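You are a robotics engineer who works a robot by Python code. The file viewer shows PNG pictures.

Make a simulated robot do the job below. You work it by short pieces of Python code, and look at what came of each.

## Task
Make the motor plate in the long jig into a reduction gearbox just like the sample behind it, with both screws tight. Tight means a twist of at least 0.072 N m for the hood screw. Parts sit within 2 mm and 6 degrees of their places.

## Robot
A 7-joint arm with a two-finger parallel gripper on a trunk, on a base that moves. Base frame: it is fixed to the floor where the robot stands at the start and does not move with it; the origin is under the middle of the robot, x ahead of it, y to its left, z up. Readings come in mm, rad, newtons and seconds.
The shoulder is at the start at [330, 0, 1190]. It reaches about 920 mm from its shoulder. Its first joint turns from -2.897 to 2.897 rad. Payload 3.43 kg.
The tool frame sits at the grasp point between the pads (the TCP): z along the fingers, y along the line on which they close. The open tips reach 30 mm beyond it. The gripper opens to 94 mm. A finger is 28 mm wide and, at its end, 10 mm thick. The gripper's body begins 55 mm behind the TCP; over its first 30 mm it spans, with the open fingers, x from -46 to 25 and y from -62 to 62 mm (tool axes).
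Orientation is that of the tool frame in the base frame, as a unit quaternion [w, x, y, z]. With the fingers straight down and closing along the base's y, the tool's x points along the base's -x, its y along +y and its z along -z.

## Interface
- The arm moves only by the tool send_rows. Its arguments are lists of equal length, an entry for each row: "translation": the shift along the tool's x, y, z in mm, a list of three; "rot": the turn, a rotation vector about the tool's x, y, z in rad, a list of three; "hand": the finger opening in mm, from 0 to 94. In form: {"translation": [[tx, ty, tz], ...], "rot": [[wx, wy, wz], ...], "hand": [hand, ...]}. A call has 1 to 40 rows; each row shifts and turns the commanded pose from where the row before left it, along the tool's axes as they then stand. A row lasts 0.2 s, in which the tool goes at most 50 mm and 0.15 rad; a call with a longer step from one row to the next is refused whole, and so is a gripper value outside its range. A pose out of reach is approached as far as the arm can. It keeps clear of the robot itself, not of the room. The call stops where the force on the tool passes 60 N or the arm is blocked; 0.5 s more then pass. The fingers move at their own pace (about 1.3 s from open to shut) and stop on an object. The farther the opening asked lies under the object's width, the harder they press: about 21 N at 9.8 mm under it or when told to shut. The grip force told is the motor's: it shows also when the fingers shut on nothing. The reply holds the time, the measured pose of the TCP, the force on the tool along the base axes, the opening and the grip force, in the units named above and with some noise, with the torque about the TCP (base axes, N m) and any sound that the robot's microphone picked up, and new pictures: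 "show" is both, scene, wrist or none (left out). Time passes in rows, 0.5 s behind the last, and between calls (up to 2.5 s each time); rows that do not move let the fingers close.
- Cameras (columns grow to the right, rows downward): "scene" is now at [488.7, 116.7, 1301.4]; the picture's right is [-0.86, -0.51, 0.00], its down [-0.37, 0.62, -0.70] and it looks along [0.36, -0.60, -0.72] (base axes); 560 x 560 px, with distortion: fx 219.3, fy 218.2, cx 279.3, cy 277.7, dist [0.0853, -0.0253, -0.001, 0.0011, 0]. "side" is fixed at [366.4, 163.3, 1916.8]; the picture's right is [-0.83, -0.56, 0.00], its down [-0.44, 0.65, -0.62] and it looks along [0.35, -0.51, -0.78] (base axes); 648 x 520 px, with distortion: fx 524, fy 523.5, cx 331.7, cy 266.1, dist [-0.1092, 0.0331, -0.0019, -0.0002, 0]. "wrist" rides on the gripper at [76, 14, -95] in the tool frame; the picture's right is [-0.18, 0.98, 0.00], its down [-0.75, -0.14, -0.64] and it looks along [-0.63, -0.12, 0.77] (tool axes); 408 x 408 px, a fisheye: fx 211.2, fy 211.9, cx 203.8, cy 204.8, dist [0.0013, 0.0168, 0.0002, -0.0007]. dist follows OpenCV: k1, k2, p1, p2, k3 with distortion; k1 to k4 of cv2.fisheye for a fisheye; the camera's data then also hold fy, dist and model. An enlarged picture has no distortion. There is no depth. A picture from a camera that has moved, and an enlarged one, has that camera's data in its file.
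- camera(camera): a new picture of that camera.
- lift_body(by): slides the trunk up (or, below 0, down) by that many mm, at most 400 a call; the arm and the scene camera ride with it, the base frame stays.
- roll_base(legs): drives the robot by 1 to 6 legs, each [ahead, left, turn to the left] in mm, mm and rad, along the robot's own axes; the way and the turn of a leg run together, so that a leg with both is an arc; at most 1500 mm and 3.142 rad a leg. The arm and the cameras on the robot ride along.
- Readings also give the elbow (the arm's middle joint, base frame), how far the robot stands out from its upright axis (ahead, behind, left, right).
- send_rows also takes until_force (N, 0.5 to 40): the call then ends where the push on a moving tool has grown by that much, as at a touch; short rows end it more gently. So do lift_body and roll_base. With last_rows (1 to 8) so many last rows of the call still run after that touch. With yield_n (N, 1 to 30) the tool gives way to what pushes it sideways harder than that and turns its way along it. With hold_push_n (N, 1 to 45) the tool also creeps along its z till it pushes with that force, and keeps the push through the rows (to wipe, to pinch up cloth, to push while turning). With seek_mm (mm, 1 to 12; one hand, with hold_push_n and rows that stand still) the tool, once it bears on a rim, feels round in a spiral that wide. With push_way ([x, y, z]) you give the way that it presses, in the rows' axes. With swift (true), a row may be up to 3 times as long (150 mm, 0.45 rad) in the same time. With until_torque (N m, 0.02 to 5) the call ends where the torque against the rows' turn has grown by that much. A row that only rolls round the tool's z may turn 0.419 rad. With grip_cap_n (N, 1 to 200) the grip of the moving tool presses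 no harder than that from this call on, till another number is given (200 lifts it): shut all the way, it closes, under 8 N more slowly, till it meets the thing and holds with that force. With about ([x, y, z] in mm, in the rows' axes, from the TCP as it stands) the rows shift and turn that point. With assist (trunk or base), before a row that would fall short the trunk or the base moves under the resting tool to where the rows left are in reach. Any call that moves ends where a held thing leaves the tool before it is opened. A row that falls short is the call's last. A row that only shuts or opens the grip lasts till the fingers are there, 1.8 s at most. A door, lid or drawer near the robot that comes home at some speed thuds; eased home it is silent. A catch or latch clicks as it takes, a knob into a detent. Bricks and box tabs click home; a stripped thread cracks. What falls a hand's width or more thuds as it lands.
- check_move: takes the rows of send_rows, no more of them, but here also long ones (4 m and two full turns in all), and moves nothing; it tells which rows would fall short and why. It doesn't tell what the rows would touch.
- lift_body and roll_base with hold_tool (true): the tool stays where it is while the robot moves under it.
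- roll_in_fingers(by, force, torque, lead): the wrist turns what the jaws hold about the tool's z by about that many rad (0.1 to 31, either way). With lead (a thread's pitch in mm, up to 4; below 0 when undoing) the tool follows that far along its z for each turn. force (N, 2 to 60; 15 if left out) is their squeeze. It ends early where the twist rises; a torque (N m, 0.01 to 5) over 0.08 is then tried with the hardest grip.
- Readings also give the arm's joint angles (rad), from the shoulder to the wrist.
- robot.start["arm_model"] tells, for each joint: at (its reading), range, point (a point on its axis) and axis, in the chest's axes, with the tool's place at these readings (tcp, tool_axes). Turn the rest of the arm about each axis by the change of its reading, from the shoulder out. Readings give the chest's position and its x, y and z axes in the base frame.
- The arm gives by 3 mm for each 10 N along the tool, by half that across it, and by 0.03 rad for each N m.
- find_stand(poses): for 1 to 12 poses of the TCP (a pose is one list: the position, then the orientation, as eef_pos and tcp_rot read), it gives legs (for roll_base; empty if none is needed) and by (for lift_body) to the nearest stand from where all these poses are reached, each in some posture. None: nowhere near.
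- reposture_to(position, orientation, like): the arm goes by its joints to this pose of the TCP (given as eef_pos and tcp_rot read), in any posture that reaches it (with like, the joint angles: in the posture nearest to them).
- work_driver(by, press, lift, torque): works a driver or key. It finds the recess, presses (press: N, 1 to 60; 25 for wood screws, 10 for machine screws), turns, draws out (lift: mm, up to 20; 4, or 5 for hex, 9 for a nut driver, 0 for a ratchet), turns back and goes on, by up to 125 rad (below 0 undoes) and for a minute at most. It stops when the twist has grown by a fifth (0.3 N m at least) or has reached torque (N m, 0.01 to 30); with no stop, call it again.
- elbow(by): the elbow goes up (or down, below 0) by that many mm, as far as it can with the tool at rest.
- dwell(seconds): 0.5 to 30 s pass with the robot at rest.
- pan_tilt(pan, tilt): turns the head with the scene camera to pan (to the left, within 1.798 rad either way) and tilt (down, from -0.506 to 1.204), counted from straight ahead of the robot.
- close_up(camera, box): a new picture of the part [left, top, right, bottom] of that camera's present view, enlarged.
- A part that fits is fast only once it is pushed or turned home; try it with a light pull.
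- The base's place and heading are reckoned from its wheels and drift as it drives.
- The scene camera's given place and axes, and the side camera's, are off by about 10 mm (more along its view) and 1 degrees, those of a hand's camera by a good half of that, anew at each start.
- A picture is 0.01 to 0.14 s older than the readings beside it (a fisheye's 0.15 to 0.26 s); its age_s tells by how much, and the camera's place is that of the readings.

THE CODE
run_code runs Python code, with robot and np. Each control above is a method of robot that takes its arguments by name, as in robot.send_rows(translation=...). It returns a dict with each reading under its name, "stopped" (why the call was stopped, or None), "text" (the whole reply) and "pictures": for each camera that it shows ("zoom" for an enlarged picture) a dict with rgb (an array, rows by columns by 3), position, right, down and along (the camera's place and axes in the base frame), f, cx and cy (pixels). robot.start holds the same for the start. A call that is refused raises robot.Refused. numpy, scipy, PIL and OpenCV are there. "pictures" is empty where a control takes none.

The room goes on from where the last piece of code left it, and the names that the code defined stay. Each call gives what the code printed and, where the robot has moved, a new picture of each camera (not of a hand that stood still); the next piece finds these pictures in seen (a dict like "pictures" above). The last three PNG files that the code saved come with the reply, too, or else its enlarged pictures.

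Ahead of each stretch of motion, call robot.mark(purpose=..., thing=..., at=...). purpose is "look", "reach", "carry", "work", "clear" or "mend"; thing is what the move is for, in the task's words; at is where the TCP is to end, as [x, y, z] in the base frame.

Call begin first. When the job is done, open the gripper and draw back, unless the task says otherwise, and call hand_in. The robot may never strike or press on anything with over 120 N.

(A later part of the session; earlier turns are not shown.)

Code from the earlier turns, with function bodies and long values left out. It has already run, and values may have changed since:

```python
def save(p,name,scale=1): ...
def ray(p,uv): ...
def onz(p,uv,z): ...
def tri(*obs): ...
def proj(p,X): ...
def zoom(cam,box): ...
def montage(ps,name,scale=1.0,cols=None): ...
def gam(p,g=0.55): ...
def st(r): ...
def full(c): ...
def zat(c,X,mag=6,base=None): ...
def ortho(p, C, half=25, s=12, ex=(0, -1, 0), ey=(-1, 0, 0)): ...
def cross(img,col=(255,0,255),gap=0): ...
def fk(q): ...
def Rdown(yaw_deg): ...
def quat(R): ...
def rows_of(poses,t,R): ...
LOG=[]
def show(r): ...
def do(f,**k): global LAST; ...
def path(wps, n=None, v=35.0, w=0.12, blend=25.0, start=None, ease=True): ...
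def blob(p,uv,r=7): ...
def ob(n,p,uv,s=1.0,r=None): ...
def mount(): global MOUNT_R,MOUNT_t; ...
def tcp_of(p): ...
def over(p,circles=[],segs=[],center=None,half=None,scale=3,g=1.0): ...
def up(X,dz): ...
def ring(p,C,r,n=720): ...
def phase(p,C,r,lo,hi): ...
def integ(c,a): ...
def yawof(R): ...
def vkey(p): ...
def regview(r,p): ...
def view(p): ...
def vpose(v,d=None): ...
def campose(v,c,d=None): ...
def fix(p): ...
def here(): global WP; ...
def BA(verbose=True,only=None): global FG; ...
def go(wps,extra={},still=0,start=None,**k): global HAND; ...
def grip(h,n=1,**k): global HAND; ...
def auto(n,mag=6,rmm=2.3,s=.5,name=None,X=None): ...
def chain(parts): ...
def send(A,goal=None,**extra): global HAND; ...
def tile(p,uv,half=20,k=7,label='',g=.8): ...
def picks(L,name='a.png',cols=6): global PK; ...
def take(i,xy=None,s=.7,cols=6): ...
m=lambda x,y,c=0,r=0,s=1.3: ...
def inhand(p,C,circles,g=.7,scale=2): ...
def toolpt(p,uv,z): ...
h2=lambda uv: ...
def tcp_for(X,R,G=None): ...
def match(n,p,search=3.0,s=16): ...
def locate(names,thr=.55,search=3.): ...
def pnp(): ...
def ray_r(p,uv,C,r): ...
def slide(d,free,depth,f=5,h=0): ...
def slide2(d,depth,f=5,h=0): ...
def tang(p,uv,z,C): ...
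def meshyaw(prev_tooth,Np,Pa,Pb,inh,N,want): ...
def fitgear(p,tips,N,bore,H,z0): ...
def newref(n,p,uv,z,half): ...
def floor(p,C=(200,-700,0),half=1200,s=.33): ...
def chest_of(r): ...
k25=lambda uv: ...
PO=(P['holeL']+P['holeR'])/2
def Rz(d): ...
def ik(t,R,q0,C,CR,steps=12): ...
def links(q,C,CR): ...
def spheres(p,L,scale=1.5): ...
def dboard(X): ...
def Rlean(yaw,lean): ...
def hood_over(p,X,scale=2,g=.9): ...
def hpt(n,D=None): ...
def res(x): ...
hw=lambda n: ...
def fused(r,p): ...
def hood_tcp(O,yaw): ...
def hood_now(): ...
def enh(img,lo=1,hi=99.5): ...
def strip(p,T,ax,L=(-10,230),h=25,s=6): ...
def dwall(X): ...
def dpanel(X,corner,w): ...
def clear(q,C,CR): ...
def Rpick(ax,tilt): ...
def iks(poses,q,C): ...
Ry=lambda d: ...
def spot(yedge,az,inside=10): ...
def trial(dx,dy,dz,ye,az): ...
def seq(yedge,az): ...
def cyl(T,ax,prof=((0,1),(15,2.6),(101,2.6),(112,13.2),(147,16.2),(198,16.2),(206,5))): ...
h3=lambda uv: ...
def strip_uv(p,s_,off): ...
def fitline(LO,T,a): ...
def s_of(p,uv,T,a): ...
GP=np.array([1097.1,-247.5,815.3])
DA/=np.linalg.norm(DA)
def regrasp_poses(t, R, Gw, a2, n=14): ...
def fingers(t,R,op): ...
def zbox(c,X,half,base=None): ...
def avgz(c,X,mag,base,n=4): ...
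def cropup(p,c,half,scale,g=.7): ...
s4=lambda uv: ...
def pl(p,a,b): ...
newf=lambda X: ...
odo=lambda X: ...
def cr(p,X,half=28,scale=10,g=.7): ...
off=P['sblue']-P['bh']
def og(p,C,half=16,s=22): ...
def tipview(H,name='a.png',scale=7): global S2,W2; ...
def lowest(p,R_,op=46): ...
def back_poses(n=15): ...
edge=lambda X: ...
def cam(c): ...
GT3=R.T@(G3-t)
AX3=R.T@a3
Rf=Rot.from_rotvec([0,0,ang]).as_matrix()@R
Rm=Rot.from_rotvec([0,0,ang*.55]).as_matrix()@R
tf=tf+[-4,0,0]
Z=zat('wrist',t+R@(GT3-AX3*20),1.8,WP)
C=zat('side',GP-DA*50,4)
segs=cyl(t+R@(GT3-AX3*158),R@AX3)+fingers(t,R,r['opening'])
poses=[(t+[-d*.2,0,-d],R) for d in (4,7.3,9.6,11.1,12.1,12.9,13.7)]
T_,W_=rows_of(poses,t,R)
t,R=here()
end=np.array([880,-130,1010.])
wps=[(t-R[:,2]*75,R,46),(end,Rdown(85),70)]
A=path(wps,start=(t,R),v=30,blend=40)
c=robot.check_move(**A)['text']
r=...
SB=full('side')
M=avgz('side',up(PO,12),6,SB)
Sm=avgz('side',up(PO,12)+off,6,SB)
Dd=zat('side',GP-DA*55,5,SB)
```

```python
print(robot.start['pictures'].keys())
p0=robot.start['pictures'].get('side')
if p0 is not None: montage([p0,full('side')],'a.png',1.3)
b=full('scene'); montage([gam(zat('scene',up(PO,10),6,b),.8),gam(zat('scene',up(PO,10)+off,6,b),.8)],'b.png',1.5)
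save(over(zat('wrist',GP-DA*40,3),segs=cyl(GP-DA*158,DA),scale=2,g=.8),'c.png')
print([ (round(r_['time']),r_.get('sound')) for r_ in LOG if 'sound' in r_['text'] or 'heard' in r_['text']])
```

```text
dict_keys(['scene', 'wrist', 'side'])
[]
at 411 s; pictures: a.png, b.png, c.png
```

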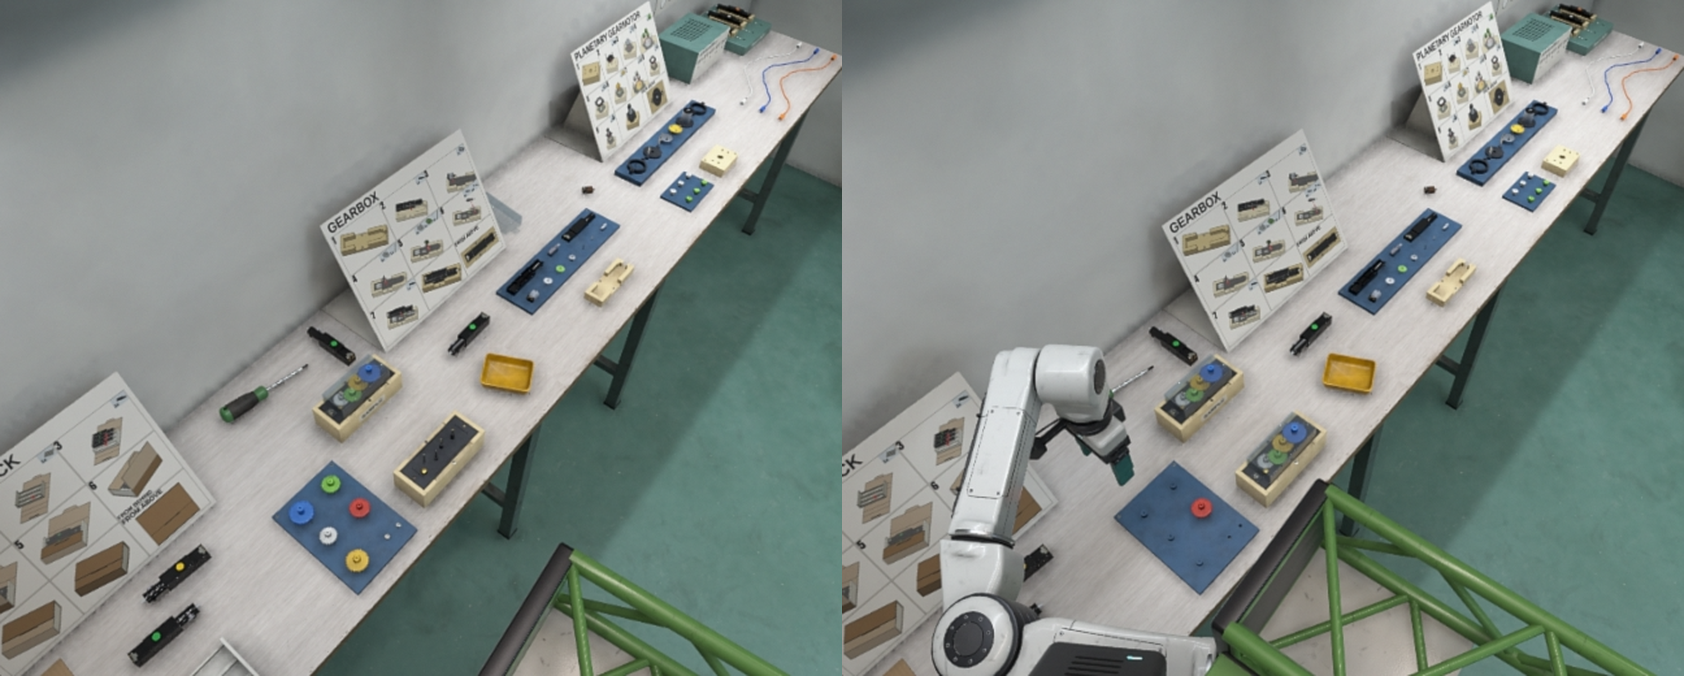

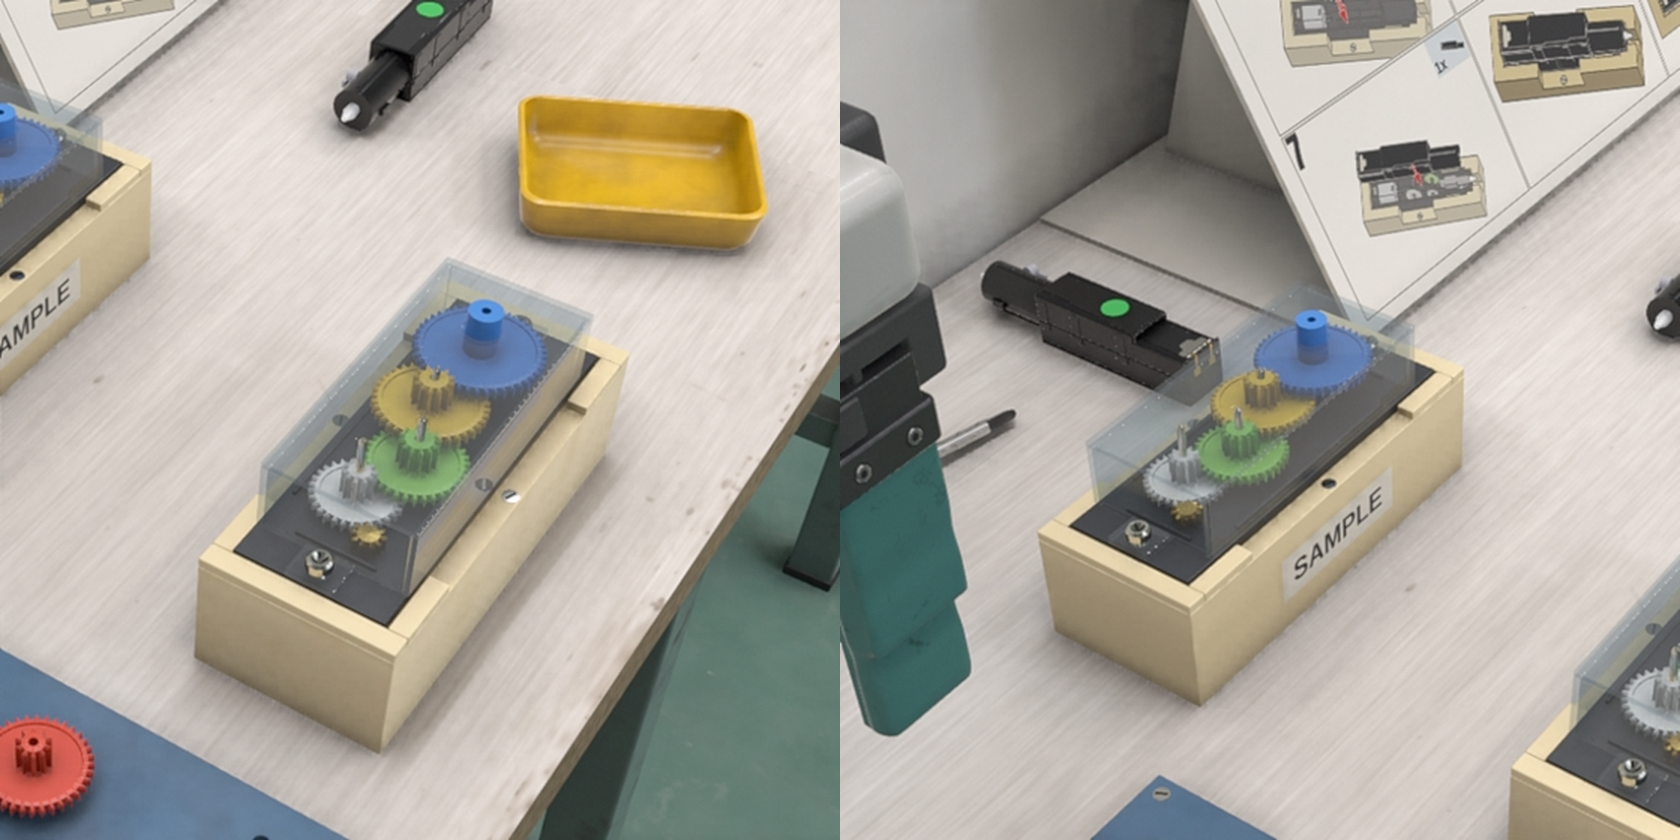

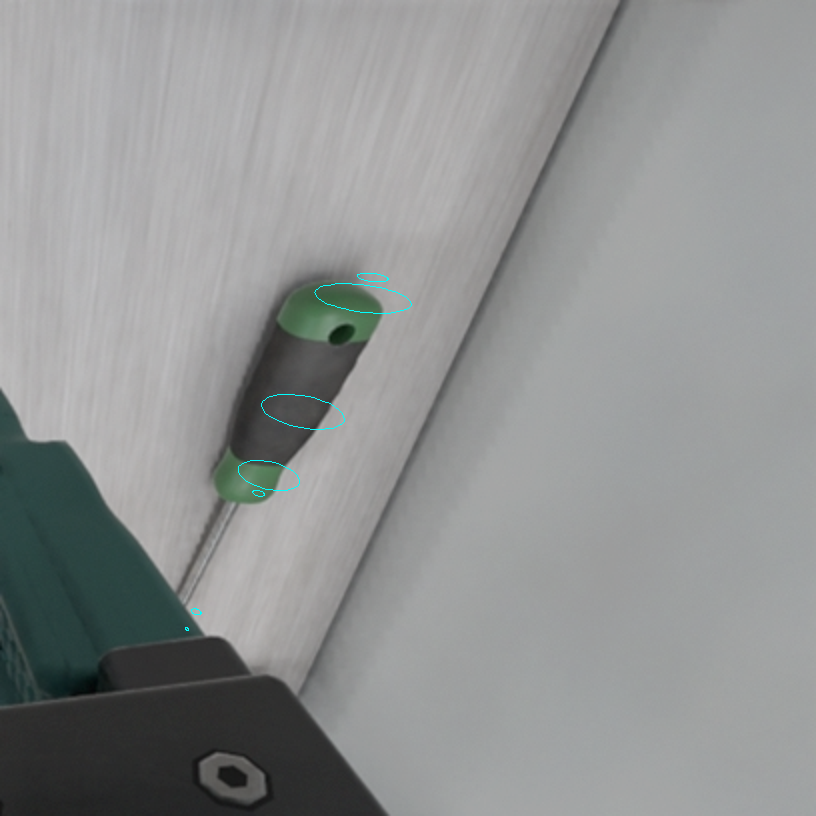

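Request:
hand_in()

```text
Handed in.
```

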